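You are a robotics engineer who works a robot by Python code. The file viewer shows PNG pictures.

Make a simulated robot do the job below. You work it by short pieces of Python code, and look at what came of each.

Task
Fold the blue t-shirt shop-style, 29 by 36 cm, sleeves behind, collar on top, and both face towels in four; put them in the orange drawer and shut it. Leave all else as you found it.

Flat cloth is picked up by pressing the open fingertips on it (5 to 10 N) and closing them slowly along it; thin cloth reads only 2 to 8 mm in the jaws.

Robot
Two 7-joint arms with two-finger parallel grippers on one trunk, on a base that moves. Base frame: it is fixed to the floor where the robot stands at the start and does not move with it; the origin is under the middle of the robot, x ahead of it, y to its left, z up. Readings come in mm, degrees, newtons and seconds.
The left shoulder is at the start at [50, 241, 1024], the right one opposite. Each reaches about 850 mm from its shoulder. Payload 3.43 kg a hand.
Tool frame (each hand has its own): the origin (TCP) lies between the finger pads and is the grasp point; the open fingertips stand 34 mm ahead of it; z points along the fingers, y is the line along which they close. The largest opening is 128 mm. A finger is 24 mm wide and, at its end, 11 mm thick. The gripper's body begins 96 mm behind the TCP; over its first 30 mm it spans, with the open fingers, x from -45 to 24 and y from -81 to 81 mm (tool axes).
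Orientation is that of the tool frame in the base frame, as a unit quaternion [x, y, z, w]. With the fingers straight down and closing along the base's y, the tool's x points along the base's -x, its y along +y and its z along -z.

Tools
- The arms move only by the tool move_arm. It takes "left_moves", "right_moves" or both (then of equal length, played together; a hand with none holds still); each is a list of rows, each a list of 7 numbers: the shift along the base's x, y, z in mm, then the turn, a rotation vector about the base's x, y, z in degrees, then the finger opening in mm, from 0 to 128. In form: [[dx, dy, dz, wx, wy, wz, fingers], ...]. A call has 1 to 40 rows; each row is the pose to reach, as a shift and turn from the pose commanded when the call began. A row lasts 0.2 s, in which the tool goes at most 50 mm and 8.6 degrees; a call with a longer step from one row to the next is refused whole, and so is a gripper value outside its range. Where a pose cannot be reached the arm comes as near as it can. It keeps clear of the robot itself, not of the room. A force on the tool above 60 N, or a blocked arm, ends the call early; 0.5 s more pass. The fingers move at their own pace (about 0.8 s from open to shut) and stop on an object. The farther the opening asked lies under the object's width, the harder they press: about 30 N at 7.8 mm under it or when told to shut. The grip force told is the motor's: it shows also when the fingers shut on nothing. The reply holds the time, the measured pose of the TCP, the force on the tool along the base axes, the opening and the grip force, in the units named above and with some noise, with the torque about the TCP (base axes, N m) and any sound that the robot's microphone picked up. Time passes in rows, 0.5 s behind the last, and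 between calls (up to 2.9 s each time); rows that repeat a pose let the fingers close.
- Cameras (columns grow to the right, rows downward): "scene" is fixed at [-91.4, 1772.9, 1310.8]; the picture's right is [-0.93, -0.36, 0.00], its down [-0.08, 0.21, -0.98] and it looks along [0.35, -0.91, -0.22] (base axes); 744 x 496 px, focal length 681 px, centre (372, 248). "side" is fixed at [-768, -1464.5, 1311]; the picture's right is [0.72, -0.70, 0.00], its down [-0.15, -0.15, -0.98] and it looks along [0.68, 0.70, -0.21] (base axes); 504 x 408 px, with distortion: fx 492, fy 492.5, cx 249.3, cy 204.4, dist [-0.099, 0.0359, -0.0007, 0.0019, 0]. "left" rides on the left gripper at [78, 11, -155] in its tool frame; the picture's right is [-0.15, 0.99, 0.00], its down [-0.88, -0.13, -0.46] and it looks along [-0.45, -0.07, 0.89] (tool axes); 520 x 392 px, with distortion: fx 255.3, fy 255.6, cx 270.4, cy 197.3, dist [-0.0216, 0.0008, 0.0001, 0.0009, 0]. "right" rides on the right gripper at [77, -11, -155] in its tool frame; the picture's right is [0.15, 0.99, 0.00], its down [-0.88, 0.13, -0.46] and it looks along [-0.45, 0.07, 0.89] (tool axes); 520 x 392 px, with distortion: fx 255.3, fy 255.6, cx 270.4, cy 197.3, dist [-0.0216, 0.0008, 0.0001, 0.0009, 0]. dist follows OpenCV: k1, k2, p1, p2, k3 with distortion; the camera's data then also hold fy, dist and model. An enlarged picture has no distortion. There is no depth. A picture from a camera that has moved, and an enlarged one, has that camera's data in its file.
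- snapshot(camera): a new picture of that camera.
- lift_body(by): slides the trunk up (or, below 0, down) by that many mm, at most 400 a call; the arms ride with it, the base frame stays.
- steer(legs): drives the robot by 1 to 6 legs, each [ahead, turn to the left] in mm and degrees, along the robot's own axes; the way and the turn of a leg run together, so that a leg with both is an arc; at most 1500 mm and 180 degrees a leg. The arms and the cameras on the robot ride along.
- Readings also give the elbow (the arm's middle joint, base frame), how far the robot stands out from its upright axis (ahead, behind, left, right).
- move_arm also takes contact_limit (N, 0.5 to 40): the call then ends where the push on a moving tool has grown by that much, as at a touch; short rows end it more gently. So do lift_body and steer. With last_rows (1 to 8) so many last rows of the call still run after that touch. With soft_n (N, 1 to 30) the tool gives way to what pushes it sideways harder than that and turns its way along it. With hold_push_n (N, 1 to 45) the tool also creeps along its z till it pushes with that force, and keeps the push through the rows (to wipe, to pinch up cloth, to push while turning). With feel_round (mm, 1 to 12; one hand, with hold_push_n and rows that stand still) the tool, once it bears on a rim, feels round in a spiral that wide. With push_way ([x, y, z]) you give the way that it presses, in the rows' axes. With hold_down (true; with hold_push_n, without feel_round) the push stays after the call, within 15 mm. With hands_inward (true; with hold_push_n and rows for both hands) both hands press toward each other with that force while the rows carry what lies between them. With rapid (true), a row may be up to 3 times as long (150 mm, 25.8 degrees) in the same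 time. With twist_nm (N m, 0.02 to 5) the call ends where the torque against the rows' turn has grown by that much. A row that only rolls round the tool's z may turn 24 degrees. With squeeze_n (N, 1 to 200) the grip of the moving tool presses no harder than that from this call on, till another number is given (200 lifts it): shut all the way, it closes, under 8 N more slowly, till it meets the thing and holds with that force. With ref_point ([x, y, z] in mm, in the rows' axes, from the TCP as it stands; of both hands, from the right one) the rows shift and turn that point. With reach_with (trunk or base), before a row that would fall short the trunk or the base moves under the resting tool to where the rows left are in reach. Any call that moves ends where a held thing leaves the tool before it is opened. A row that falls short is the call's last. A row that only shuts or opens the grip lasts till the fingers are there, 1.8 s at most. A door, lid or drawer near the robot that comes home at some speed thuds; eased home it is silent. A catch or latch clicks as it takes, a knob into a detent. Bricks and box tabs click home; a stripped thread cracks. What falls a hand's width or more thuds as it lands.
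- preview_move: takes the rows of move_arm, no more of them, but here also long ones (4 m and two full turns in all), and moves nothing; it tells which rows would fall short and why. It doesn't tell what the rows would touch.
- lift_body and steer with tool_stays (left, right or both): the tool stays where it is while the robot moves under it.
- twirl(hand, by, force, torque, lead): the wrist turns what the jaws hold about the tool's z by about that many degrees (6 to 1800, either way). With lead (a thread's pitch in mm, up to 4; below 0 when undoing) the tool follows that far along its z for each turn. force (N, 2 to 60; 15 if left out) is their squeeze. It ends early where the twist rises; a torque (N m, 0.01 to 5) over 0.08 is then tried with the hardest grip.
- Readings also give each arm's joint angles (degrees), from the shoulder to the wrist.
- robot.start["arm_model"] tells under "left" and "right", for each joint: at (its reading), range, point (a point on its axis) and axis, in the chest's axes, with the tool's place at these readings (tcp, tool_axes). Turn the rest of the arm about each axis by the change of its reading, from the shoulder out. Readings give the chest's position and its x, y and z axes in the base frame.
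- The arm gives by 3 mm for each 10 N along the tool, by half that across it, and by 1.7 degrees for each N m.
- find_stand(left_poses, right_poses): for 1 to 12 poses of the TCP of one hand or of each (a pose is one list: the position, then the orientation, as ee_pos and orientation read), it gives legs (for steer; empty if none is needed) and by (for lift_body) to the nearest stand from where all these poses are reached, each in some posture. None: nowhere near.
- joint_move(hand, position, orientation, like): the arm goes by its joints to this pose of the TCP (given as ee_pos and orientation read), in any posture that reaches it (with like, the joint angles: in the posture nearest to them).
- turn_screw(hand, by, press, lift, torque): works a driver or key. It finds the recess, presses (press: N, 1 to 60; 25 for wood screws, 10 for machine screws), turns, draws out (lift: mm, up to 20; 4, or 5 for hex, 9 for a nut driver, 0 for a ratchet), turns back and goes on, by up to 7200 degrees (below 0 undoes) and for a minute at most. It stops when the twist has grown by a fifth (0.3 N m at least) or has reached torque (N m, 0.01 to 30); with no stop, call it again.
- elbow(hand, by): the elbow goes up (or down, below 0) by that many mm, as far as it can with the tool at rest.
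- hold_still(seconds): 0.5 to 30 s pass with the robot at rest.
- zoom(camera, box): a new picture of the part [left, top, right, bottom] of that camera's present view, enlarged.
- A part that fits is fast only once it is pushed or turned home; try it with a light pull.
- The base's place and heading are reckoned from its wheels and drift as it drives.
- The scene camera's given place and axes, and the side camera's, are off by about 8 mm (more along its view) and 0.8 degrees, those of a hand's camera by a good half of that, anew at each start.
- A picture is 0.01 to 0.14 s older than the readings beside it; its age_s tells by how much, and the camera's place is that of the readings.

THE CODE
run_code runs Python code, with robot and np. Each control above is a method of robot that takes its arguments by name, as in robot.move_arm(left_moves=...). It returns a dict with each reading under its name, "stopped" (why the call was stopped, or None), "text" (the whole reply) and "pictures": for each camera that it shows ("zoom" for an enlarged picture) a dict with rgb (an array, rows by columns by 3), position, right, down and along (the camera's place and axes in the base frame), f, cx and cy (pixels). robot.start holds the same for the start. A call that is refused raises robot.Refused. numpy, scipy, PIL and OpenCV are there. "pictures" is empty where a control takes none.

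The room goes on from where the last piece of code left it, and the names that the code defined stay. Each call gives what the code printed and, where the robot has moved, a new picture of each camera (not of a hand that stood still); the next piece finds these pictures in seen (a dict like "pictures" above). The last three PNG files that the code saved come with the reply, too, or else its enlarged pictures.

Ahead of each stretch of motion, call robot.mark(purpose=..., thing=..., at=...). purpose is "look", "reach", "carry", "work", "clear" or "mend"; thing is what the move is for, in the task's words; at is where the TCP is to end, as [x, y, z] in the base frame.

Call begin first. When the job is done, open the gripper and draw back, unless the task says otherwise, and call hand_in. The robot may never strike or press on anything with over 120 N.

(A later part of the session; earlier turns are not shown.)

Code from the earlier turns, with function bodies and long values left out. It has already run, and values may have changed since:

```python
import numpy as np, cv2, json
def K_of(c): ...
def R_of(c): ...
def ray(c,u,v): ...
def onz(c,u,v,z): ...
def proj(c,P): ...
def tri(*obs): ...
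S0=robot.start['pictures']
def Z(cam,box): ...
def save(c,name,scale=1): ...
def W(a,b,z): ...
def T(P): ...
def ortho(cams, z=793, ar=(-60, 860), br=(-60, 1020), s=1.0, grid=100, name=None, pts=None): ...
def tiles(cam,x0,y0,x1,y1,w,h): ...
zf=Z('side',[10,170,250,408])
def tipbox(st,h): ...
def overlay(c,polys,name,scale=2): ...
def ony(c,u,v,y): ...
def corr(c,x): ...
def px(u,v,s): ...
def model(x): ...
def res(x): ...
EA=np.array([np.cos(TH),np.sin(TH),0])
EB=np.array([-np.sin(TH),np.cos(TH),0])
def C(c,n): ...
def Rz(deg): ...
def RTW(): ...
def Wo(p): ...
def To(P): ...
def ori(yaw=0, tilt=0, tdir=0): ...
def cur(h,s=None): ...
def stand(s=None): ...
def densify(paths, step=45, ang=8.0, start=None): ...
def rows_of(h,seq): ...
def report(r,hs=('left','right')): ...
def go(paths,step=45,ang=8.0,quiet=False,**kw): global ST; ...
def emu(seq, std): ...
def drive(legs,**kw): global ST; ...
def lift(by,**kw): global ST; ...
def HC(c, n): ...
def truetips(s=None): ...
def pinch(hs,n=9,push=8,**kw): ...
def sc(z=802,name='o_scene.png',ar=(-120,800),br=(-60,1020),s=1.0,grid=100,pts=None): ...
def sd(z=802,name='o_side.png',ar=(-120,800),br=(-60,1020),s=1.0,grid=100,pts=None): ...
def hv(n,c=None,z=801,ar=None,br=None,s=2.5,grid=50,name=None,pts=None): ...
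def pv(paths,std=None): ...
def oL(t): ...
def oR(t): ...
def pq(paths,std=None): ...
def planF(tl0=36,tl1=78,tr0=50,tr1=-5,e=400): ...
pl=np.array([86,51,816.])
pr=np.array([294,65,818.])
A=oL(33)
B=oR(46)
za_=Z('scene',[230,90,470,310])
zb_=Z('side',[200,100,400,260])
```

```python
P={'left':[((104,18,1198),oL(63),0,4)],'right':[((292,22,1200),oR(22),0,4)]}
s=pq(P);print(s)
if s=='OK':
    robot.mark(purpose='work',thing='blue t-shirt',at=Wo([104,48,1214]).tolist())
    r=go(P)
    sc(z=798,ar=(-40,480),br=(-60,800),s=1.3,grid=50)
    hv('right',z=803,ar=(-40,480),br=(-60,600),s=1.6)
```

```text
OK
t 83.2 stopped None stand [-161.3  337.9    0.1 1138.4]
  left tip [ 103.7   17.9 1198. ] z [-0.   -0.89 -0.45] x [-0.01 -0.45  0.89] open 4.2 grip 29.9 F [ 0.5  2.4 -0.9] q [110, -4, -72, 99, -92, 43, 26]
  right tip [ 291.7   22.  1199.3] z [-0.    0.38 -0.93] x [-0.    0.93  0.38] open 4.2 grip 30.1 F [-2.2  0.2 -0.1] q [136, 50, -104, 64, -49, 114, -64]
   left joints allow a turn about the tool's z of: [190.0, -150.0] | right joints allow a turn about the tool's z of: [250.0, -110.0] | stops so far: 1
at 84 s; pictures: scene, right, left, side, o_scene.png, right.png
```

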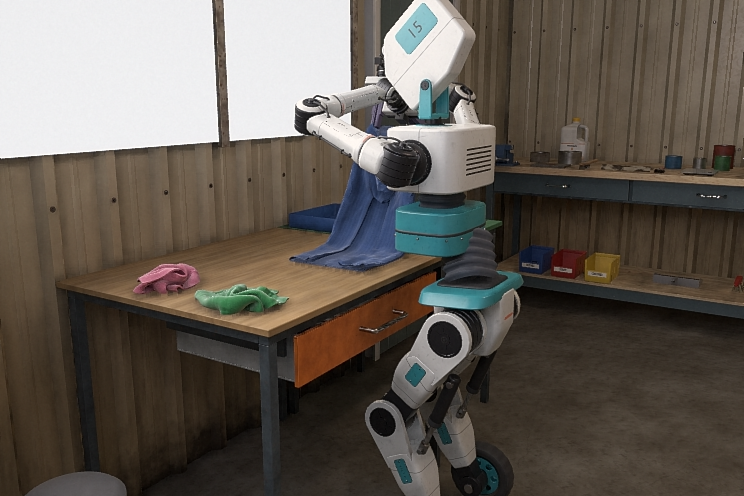

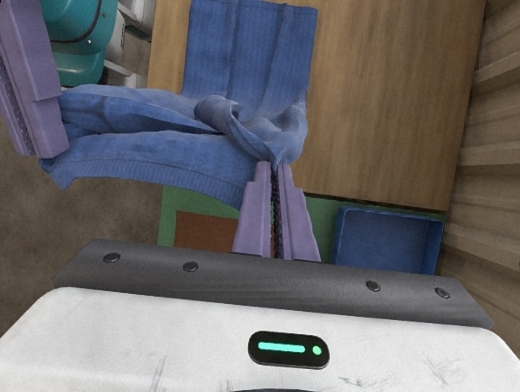

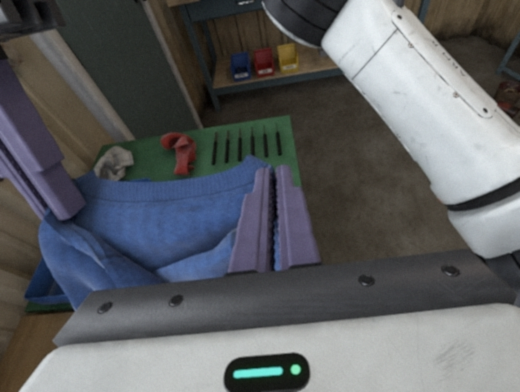

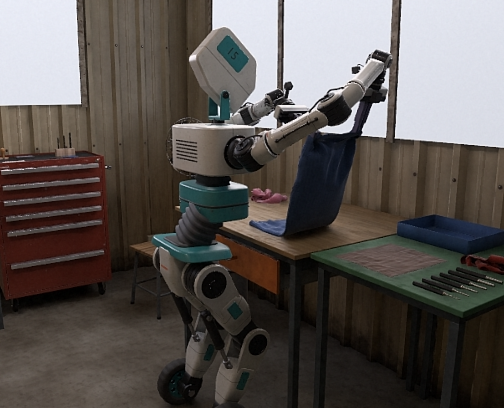

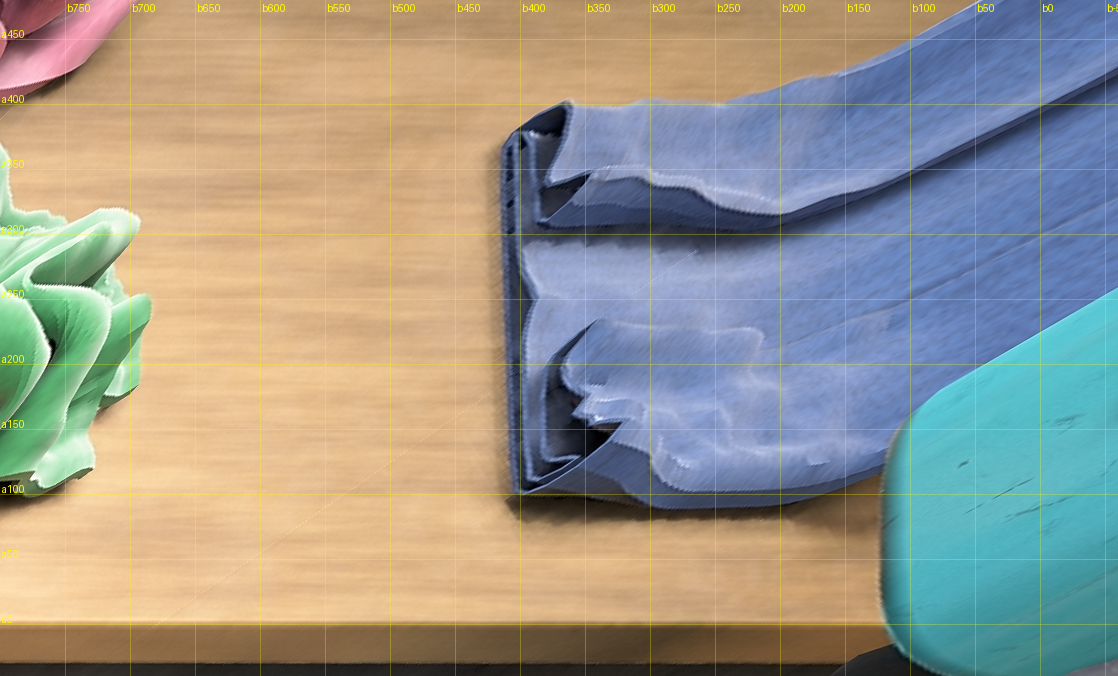

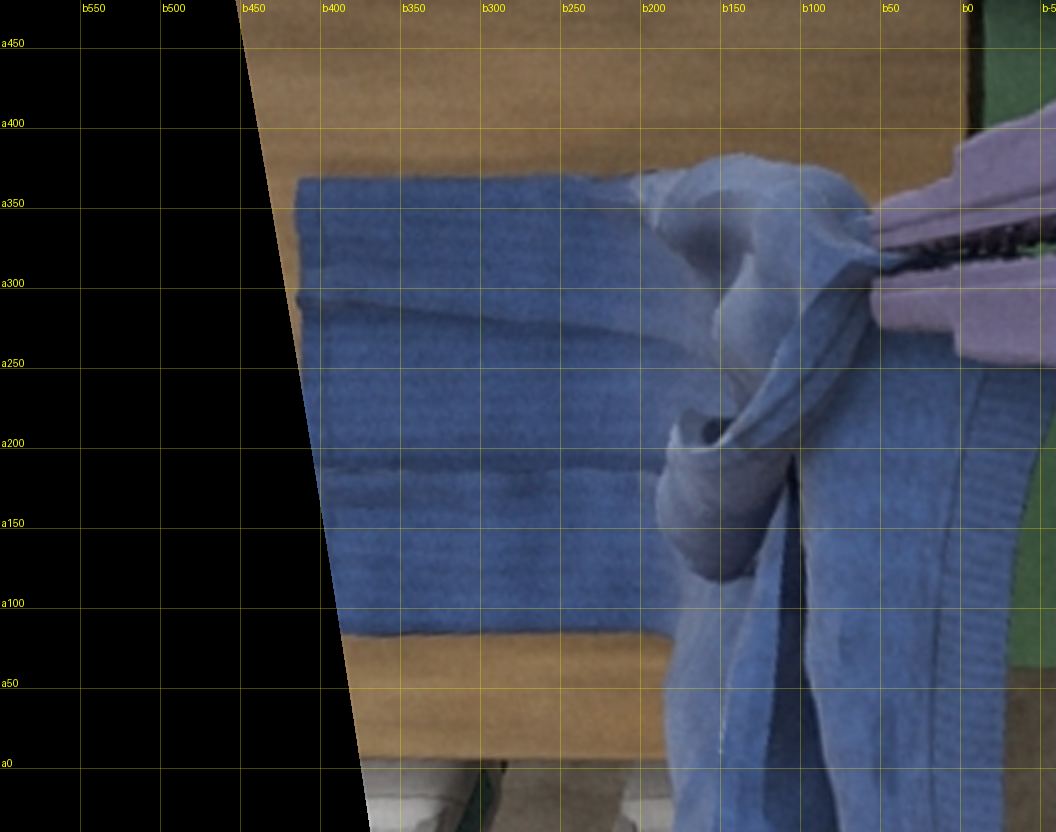

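```python
pts=[(108,60,1160,65,19),(112,110,1105,67,14),(115,195,1050,70,8),(117,280,985,73,2),(118,350,915,76,-3),(118,392,865,78,-6),(118,404,842,78,-8)]
P={'left':[((a,b,z),oL(tl),0,3) for a,b,z,tl,tr in pts],'right':[((a+188,b+(4 if z>1000 else 0),z-(0 if z>900 else 4)),oR(tr),0,3) for a,b,z,tl,tr in pts]}
s=pq(densify(P));print(s)
if s=='OK':
    robot.mark(purpose='work',thing='blue t-shirt',at=Wo([118,437,849]).tolist())
    r=go(P); print(To(r['left_elbow']),To(r['right_elbow']))
    hv('left',z=815,ar=(-20,460),br=(0,560),s=1.7)
    zb_=Z('side',[230,170,370,270]); save(zb_,'b.png',2)
    za_=Z('scene',[250,190,430,300]); save(za_,'a.png',1.3)
```

```text
OK
t 89.0 stopped None stand [-161.3  337.9    0.1 1139.2]
  left tip [118.7 404.2 841.5] z [ 0.01 -0.98 -0.2 ] x [ 0.01 -0.2   0.98] open 4.2 grip 29.5 F [-0.9  1.4 -1.1] q [24, 72, -69, 119, -24, 37, -117]
  right tip [305.8 404.  838.4] z [ 0.   -0.14 -0.99] x [-0.    0.99 -0.14] open 4.2 grip 29.8 F [-2.2 -0.1  1.8] q [104, -13, -119, 64, -65, 77, -21]
   left joints allow a turn about the tool's z of: [90.0, -330.0] | right joints allow a turn about the tool's z of: [80.0, -150.0] | stops so far: 1
[ -53.7   870.87 1039.  ] [ 181.36  185.56 1204.  ]
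at 90 s; pictures: scene, right, left, side, left.png, b.png, a.png
```

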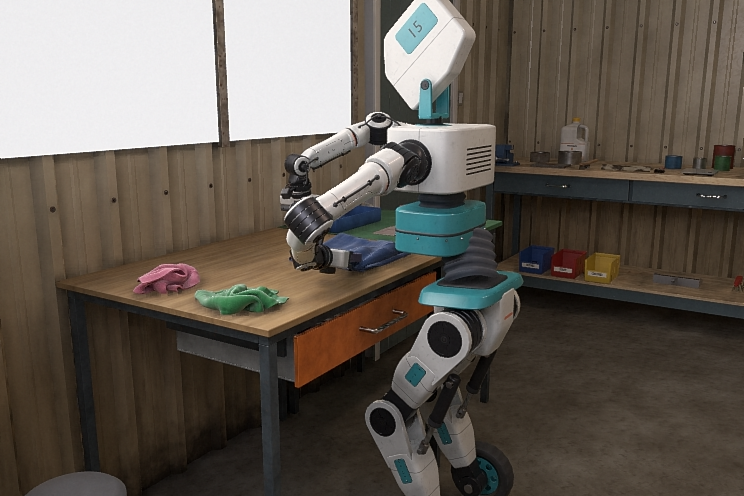

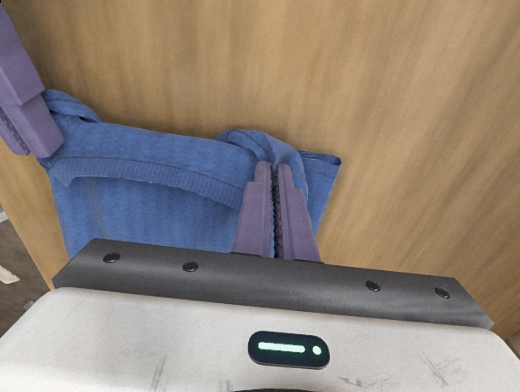

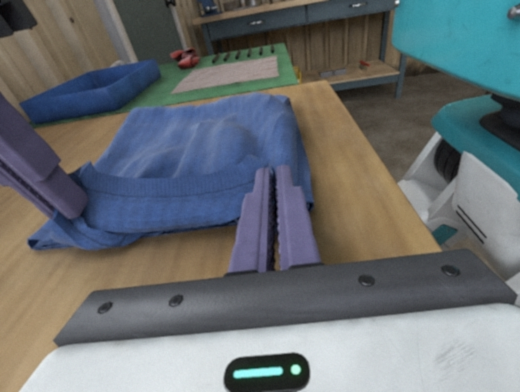

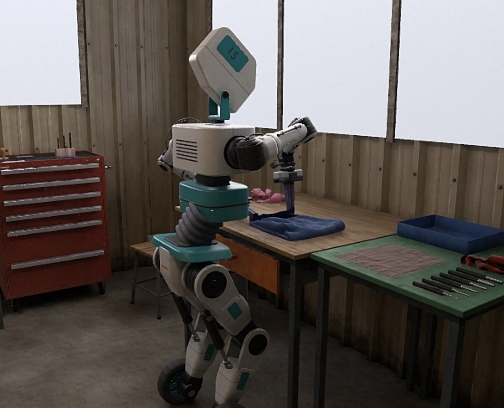

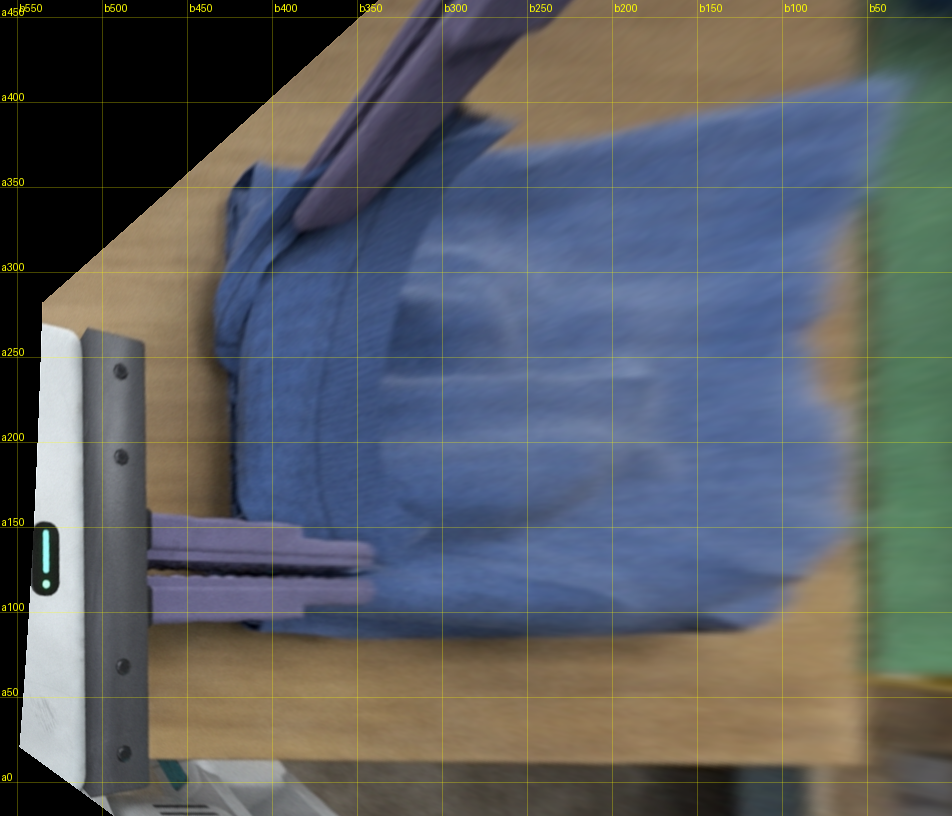

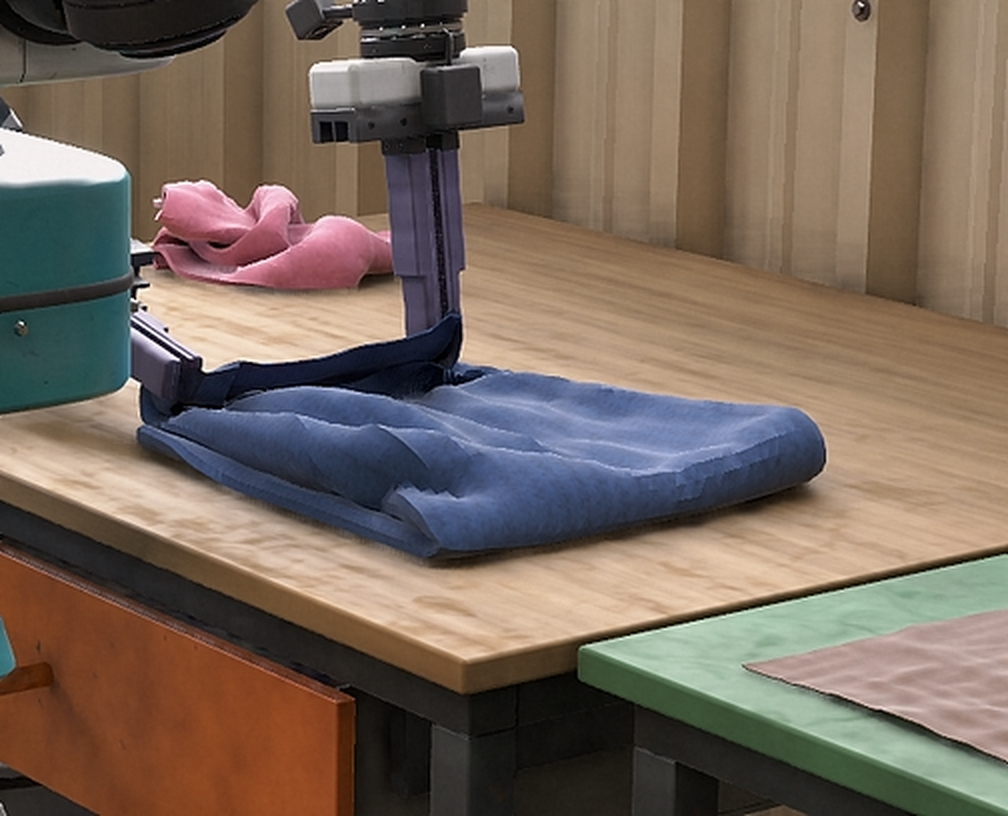

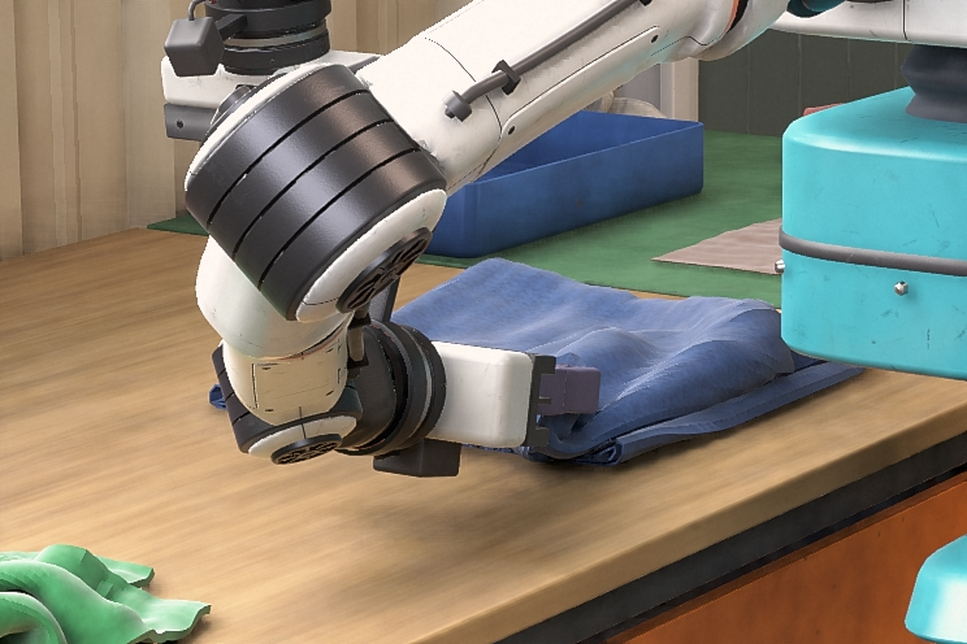

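```python
sd(z=812,ar=(-20,460),br=(-20,560),s=1.7,grid=50)
hv('right',z=820,ar=(-20,460),br=(200,560),s=2)
za_=Z('left',[20,80,340,280]); save(za_,'a.png',2)
```

```text
at 95 s; pictures: o_side.png, right.png, a.png
```

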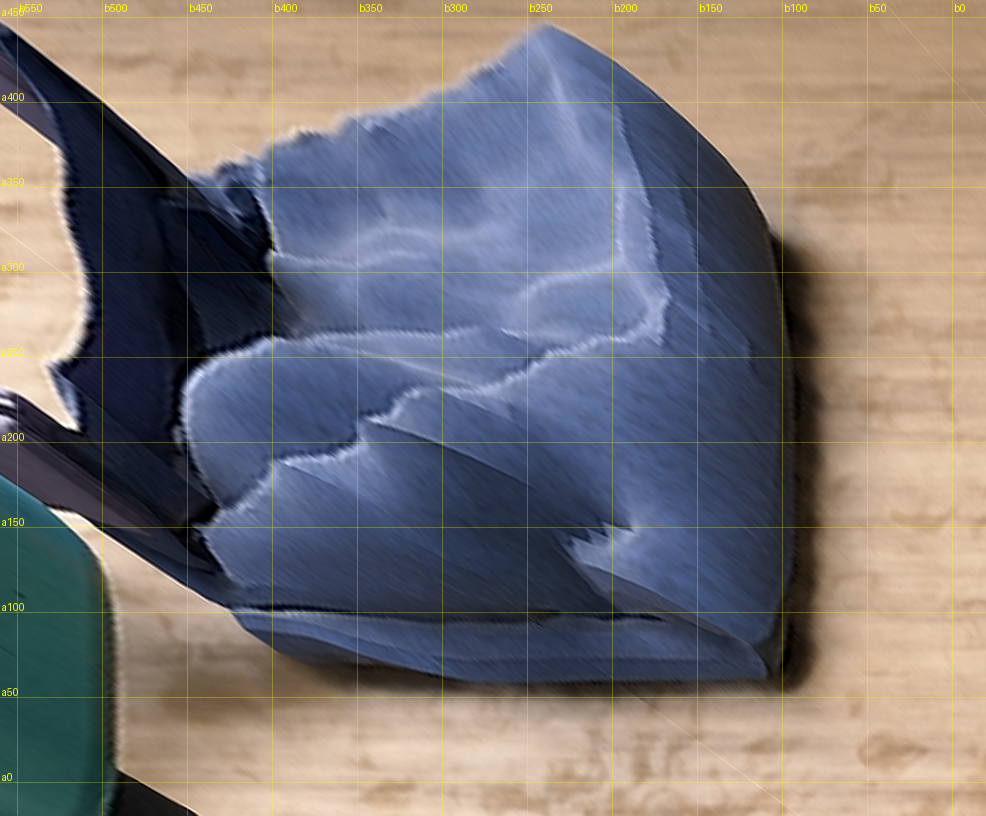

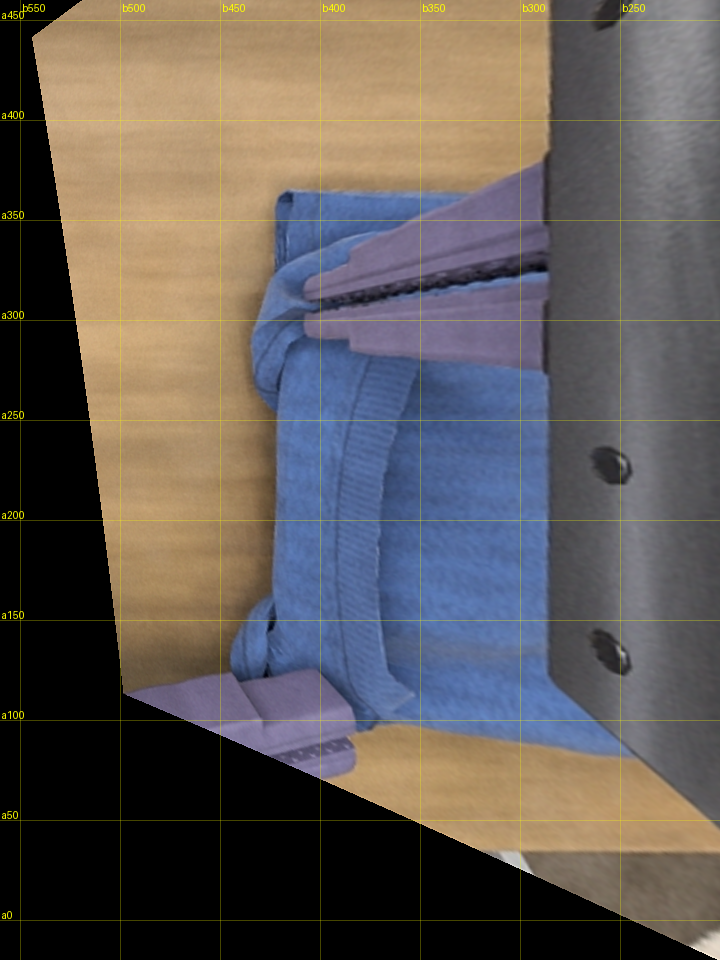

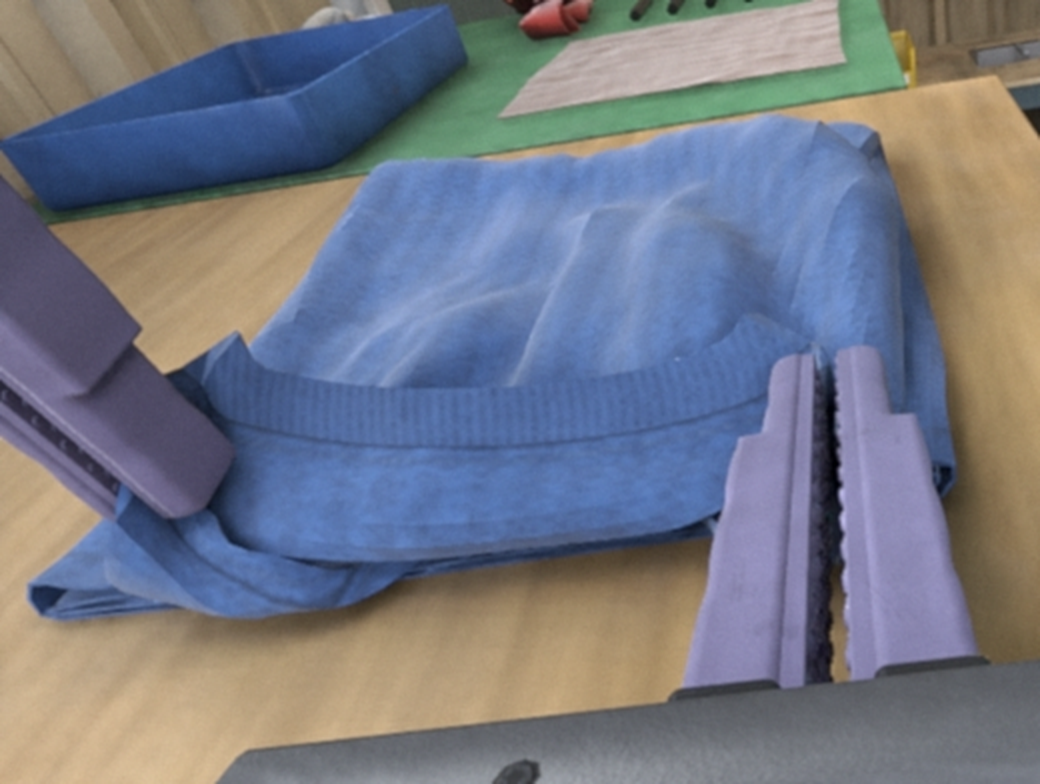

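```python
robot.mark(purpose='work',thing='blue t-shirt',at=Wo([225,330,900]).tolist())
P={'right':[((322,406,837),oR(-8),38,3),((324,408,850),oR(-6),38,1),((315,395,890),oR(0),30,2),((250,335,885),oR(10),10,3)]}
s=pq(densify(P));print(s)
r=go(P)
cl=Z('left',[20,80,340,280]); save(cl,'a.png',2)
cr=hv('right',z=825,ar=(20,420),br=(200,560),s=2.2)
zb_=Z('side',[230,180,330,260]); save(zb_,'b.png',2)
```

```text
OK
t 97.1 stopped None stand [-161.3  337.9    0.1 1139.1]
  right tip [251.  334.8 884.6] z [ 0.    0.18 -0.98] x [-0.    0.98  0.18] open 9.9 grip 0.0 F [-0.3 -0.2 -0.7] q [114, 18, -116, 104, -68, 59, -15]
   right joints allow a turn about the tool's z of: [220.0, -160.0] | stops so far: 1
at 98 s; pictures: scene, right, side, a.png, right.png, b.png
```

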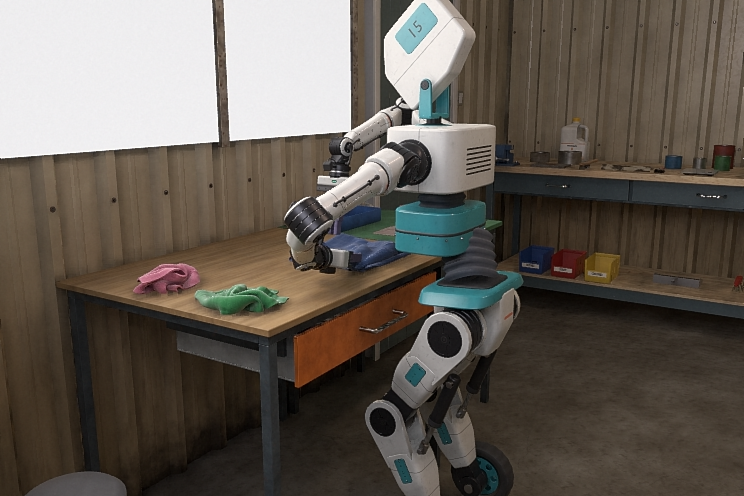

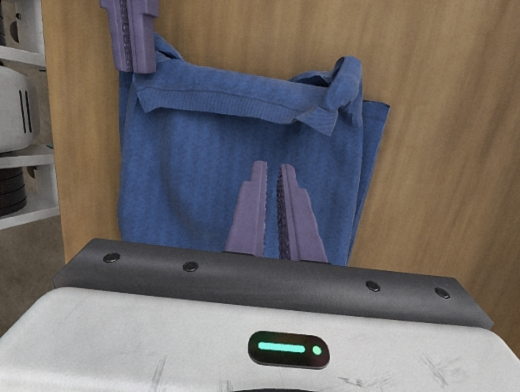

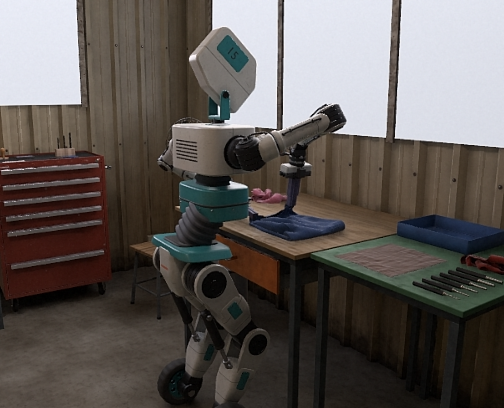

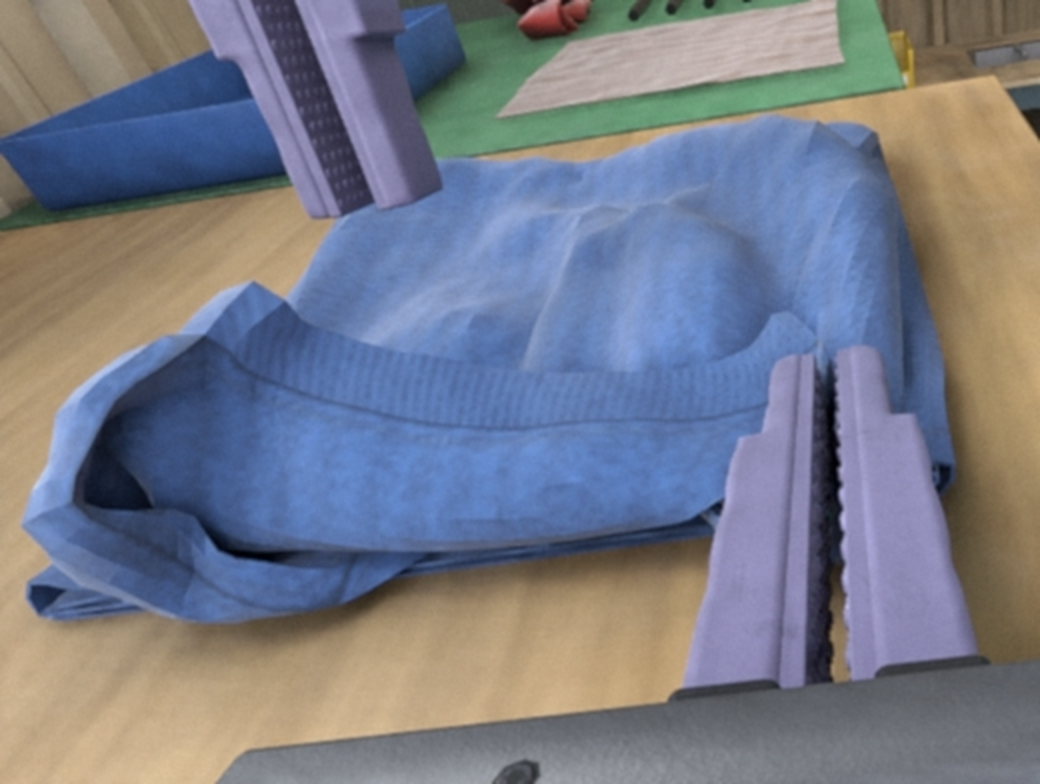

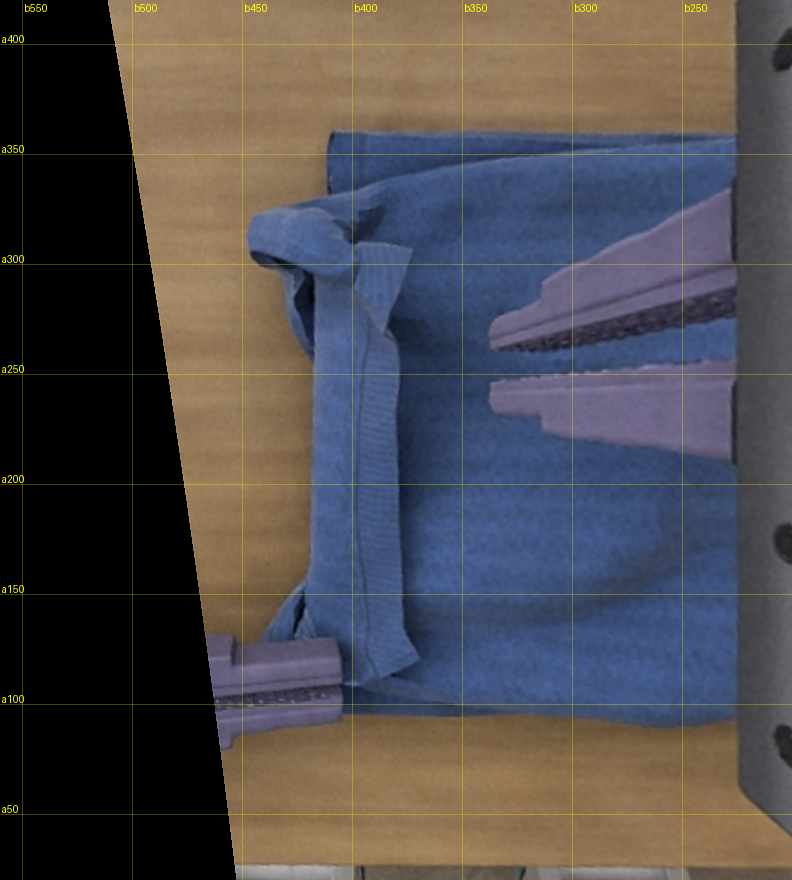

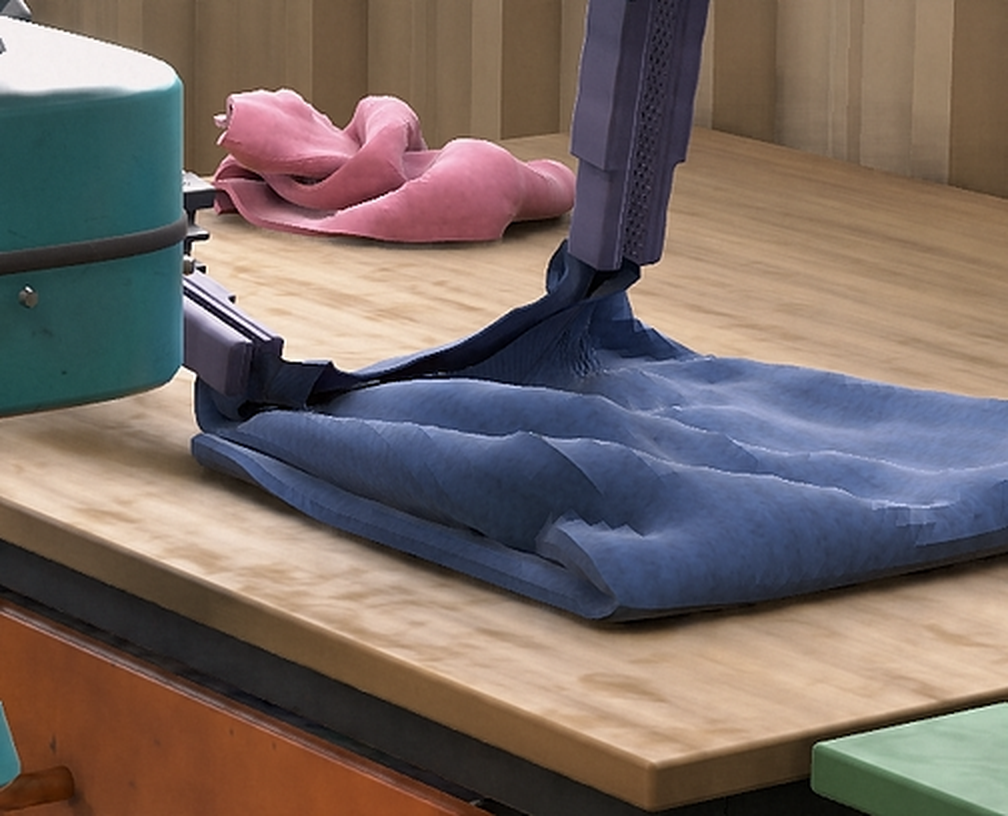

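```python
def hit(c,u,v,axis,val):
    o,r_=ray(c,u,v); o=T(o); d=np.array([r_@EA,r_@EB,r_[2]]); t=(val-o[axis])/d[axis]; return (o+t*d).round(1)
clh=HC(cl,'left')
for u,v,b in((400,352,380),(540,372,379),(680,365,378),(250,283,378),(780,312,372),(500,548,418)):
    print(hit(clh,*px(u,v,2),1,b))
```

```text
[238.3 380.  857.6]
[202.5 379.  844.4]
[162.3 378.  839.8]
[268.7 378.  883. ]
[131.3 372.  849.1]
[215.4 418.  813.7]
at 98 s; pictures: none, as the robot has not moved
```

```python
robot.mark(purpose='work',thing='blue t-shirt',at=Wo([240,465,865]).tolist())
P={'left':[((108,406,841),oL(78),30,2),((104,420,841),oL(78),34,2),((102,470,846),oL(72),34,3),((105,540,880),oL(55),34,4),((120,600,920),oL(35),34,3)],
   'right':[((242,348,860),oR(10),40,2),((240,356,838),oR(10),40,2),((240,410,835),oR(12),40,3),((240,472,828),oR(15),40,4),((240,470,900),oR(15),40,3)]}
s=pq(densify(P));print(s)
if s=='OK':
    r=go(P)
    cr=hv('right',z=818,ar=(20,420),br=(200,560),s=2.2)
    zb_=Z('side',[230,180,360,260]); save(zb_,'b.png',2)
    za_=Z('scene',[270,210,420,300]); save(za_,'a.png',1.3)
```

```text
OK
t 101.7 stopped None stand [-161.3  337.9    0.1 1138.6]
  left tip [120.1 600.3 920.6] z [ 0.   -0.57 -0.82] x [ 0.   -0.82  0.57] open 32.4 grip 0.1 F [-1.3  1.2 -1.4] q [33, 109, -41, 132, -48, 61, -74]
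  right tip [240.1 469.9 899.9] z [-0.01  0.25 -0.97] x [0.   0.97 0.25] open 39.9 grip 0.1 F [-0.8 -0.7  0.2] q [111, 0, -109, 89, -65, 58, -10]
   left joints allow a turn about the tool's z of: [100.0, -300.0] | right joints allow a turn about the tool's z of: [170.0, -160.0] | stops so far: 1
at 102 s; pictures: scene, right, left, side, right.png, b.png, a.png
```

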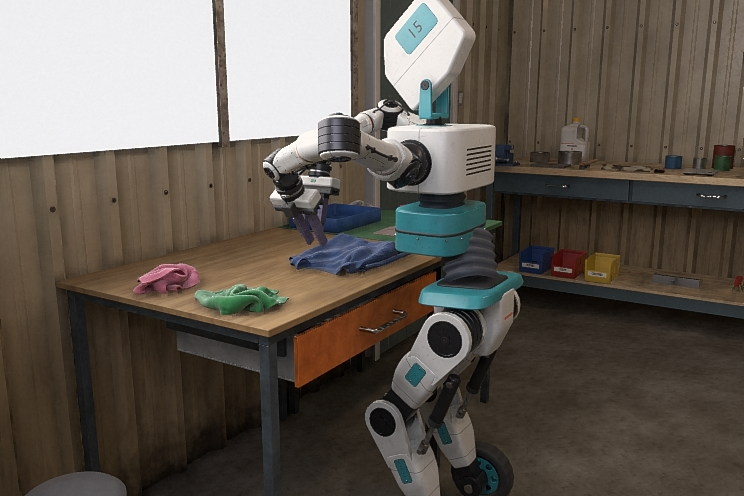

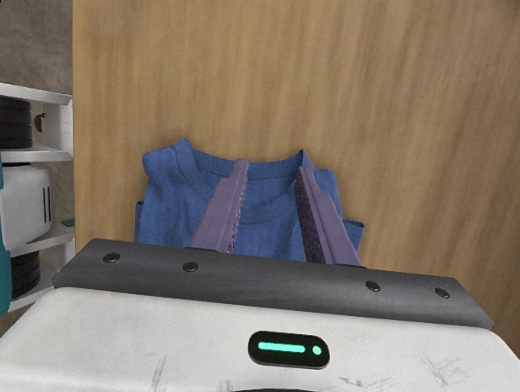

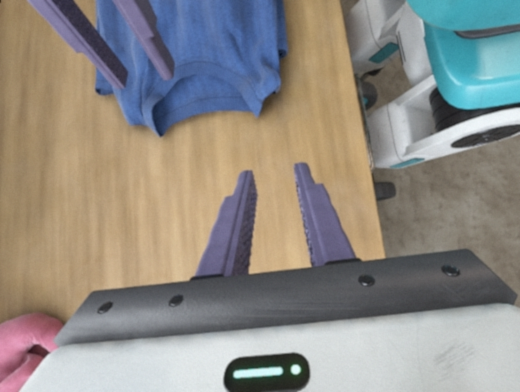

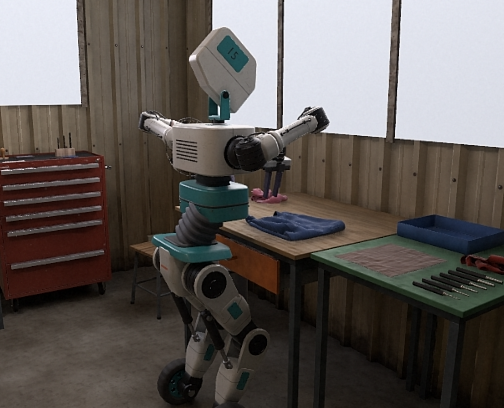

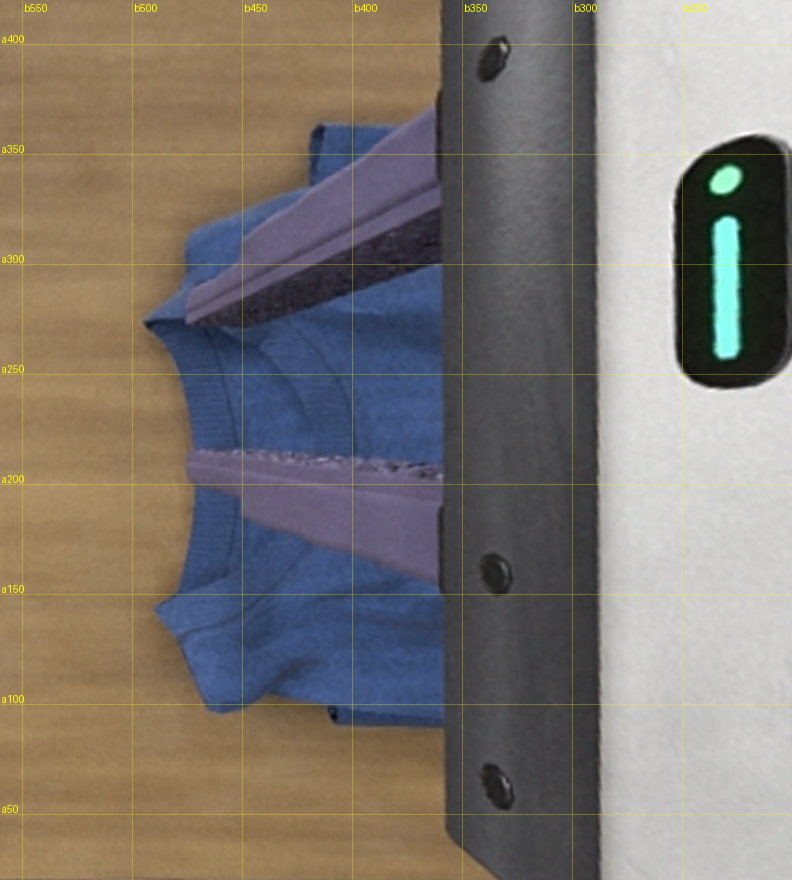

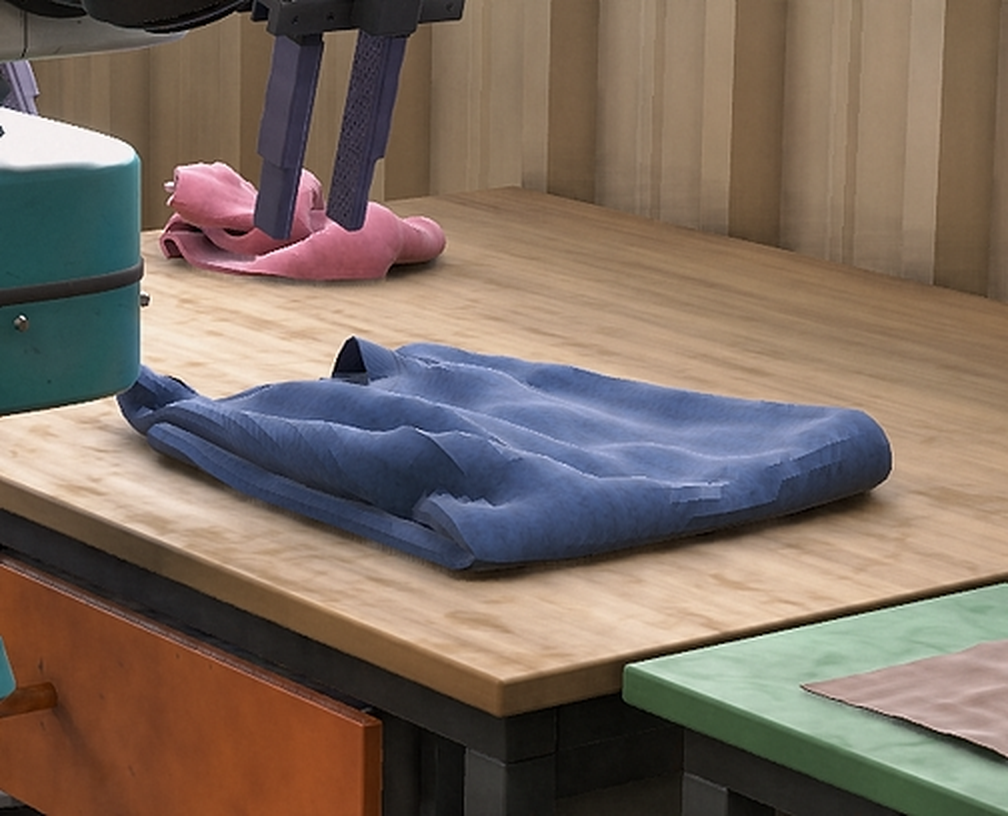

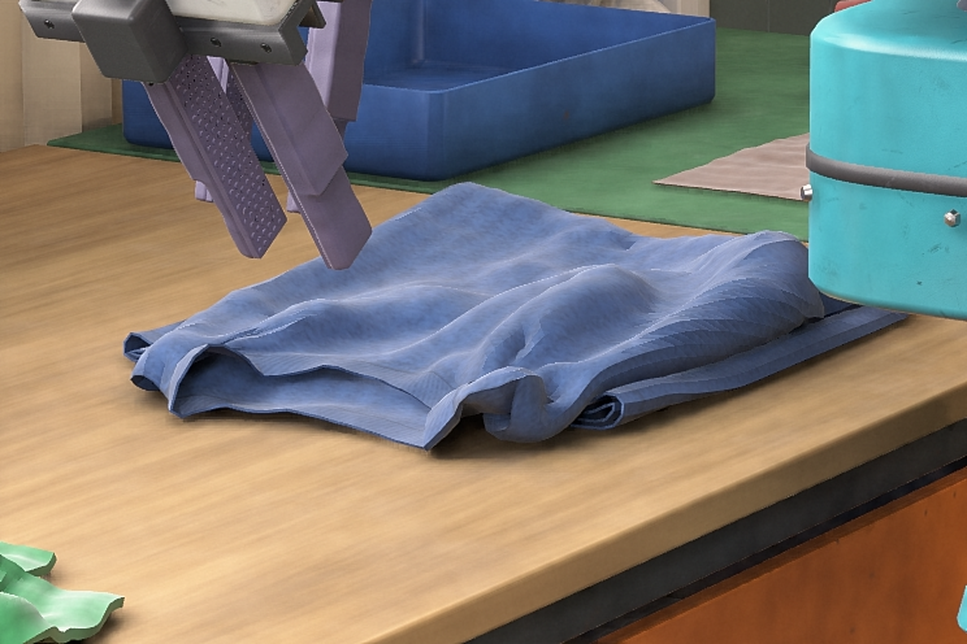

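```python
s0=C(S0['side'],'side'); zfc=C(zf,'side')
for u,v in((575,497),(712,447),(487,447),(675,618),(805,520),(745,510),(80,478),(28,540)):
    print((u,v),T(onz(zfc,u/2,v/2,0)).round())
za_=Z('scene',[185,265,305,335]); save(za_,'a.png',1.4)
zb_=Z('scene',[110,245,220,310]); save(zb_,'b.png',1.4)
```

```text
(575, 497) [  72. 1404.    0.]
(712, 447) [ 391. 1467.    0.]
(487, 447) [  18. 1718.    0.]
(675, 618) [ 26. 901.   0.]
(805, 520) [ 377. 1084.    0.]
(745, 510) [ 307. 1180.    0.]
(80, 478) [-682. 2012.    0.]
(28, 540) [-797. 1779.    0.]
at 102 s; pictures: a.png, b.png
```

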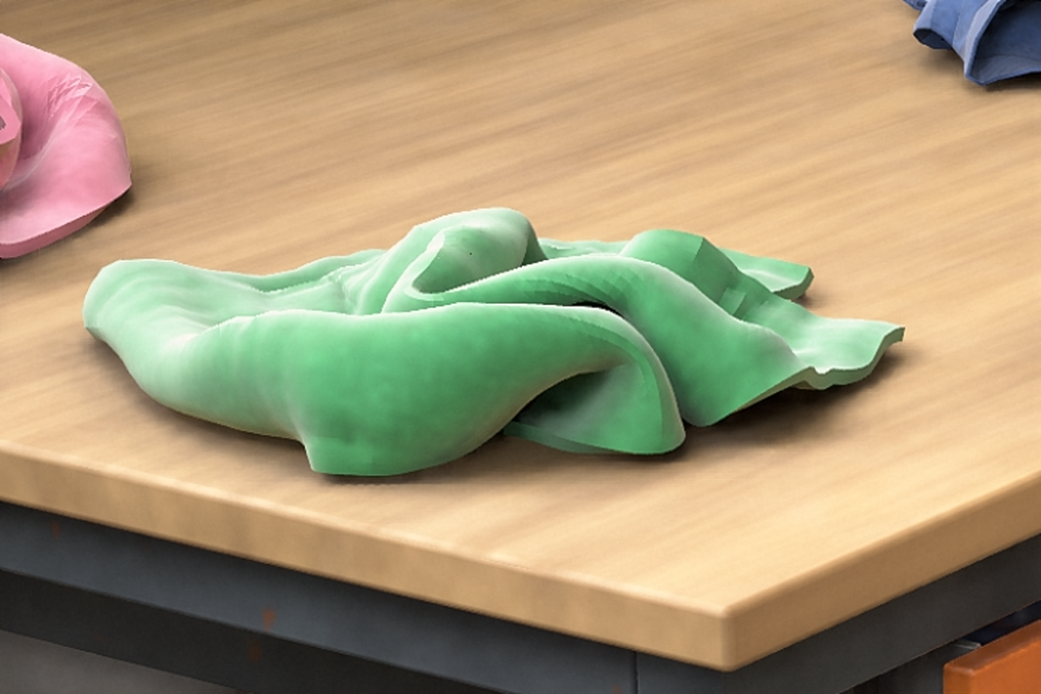

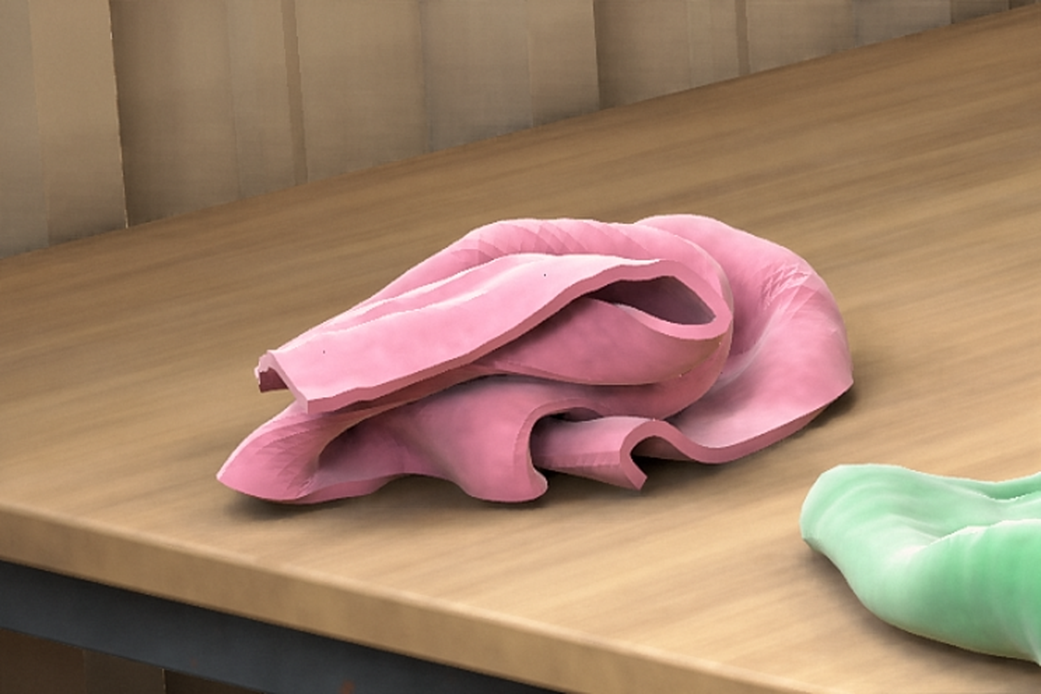

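```python
robot.mark(purpose='reach',thing='green face towel',at=Wo([170,860,950]).tolist())
r=drive([[-250,0],[0,74],[320,0],[80,-74]])
if not r['stopped']:
    P={'left':[((190,900,935),ori(60,10,-90),50)],'right':[((150,690,925),ori(-60,25,60),50)]}
    s=pq(densify(P));print(s)
    if s=='OK': r=go(P)
zz=C(Z('scene',[160,170,400,330]),'scene'); overlay(zz,truetips(),'a.png',1.4)
hv('left',z=815,ar=(-30,600),br=(560,1000),s=1.7);hv('right',z=815,ar=(-30,600),br=(400,1000),s=1.7)
```

```text
t 111.7 stopped None stand [-274.2  699.1   -0.1 1138.6]
  left tip [  6.6 960.9 920.1] z [-0.   -0.57 -0.82] x [-0.   -0.82  0.57] open 32.4 grip 0.1 F [-1.4  3.1 -2.2] q [33, 108, -41, 132, -48, 61, -74]
  right tip [125.7 829.6 900. ] z [-0.    0.26 -0.97] x [-0.    0.97  0.26] open 39.9 grip 0.0 F [-0.9 -1.4 -0.1] q [111, 0, -109, 89, -65, 58, -9]
   stops so far: 1
OK
t 113.7 stopped None stand [-274.1  699.2   -0.1 1138.1]
  left tip [190.5 900.  935.3] z [ 0.   -0.17 -0.99] x [-0.5  -0.85  0.15] open 50.4 grip 0.1 F [-1.3  3.1 -3.4] q [76, 46, -60, 102, -90, 104, -66]
  right tip [150.2 689.7 925.4] z [ 0.21  0.36 -0.91] x [-0.52  0.83  0.21] open 51.0 grip 0.1 F [-1.  -1.7 -0.6] q [118, 32, -114, 119, -84, 49, -35]
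   left joints allow a turn about the tool's z of: [100.0, -230.0] | right joints allow a turn about the tool's z of: [240.0, -130.0] | stops so far: 1
at 114 s; pictures: scene, right, left, side, a.png, left.png, right.png
```

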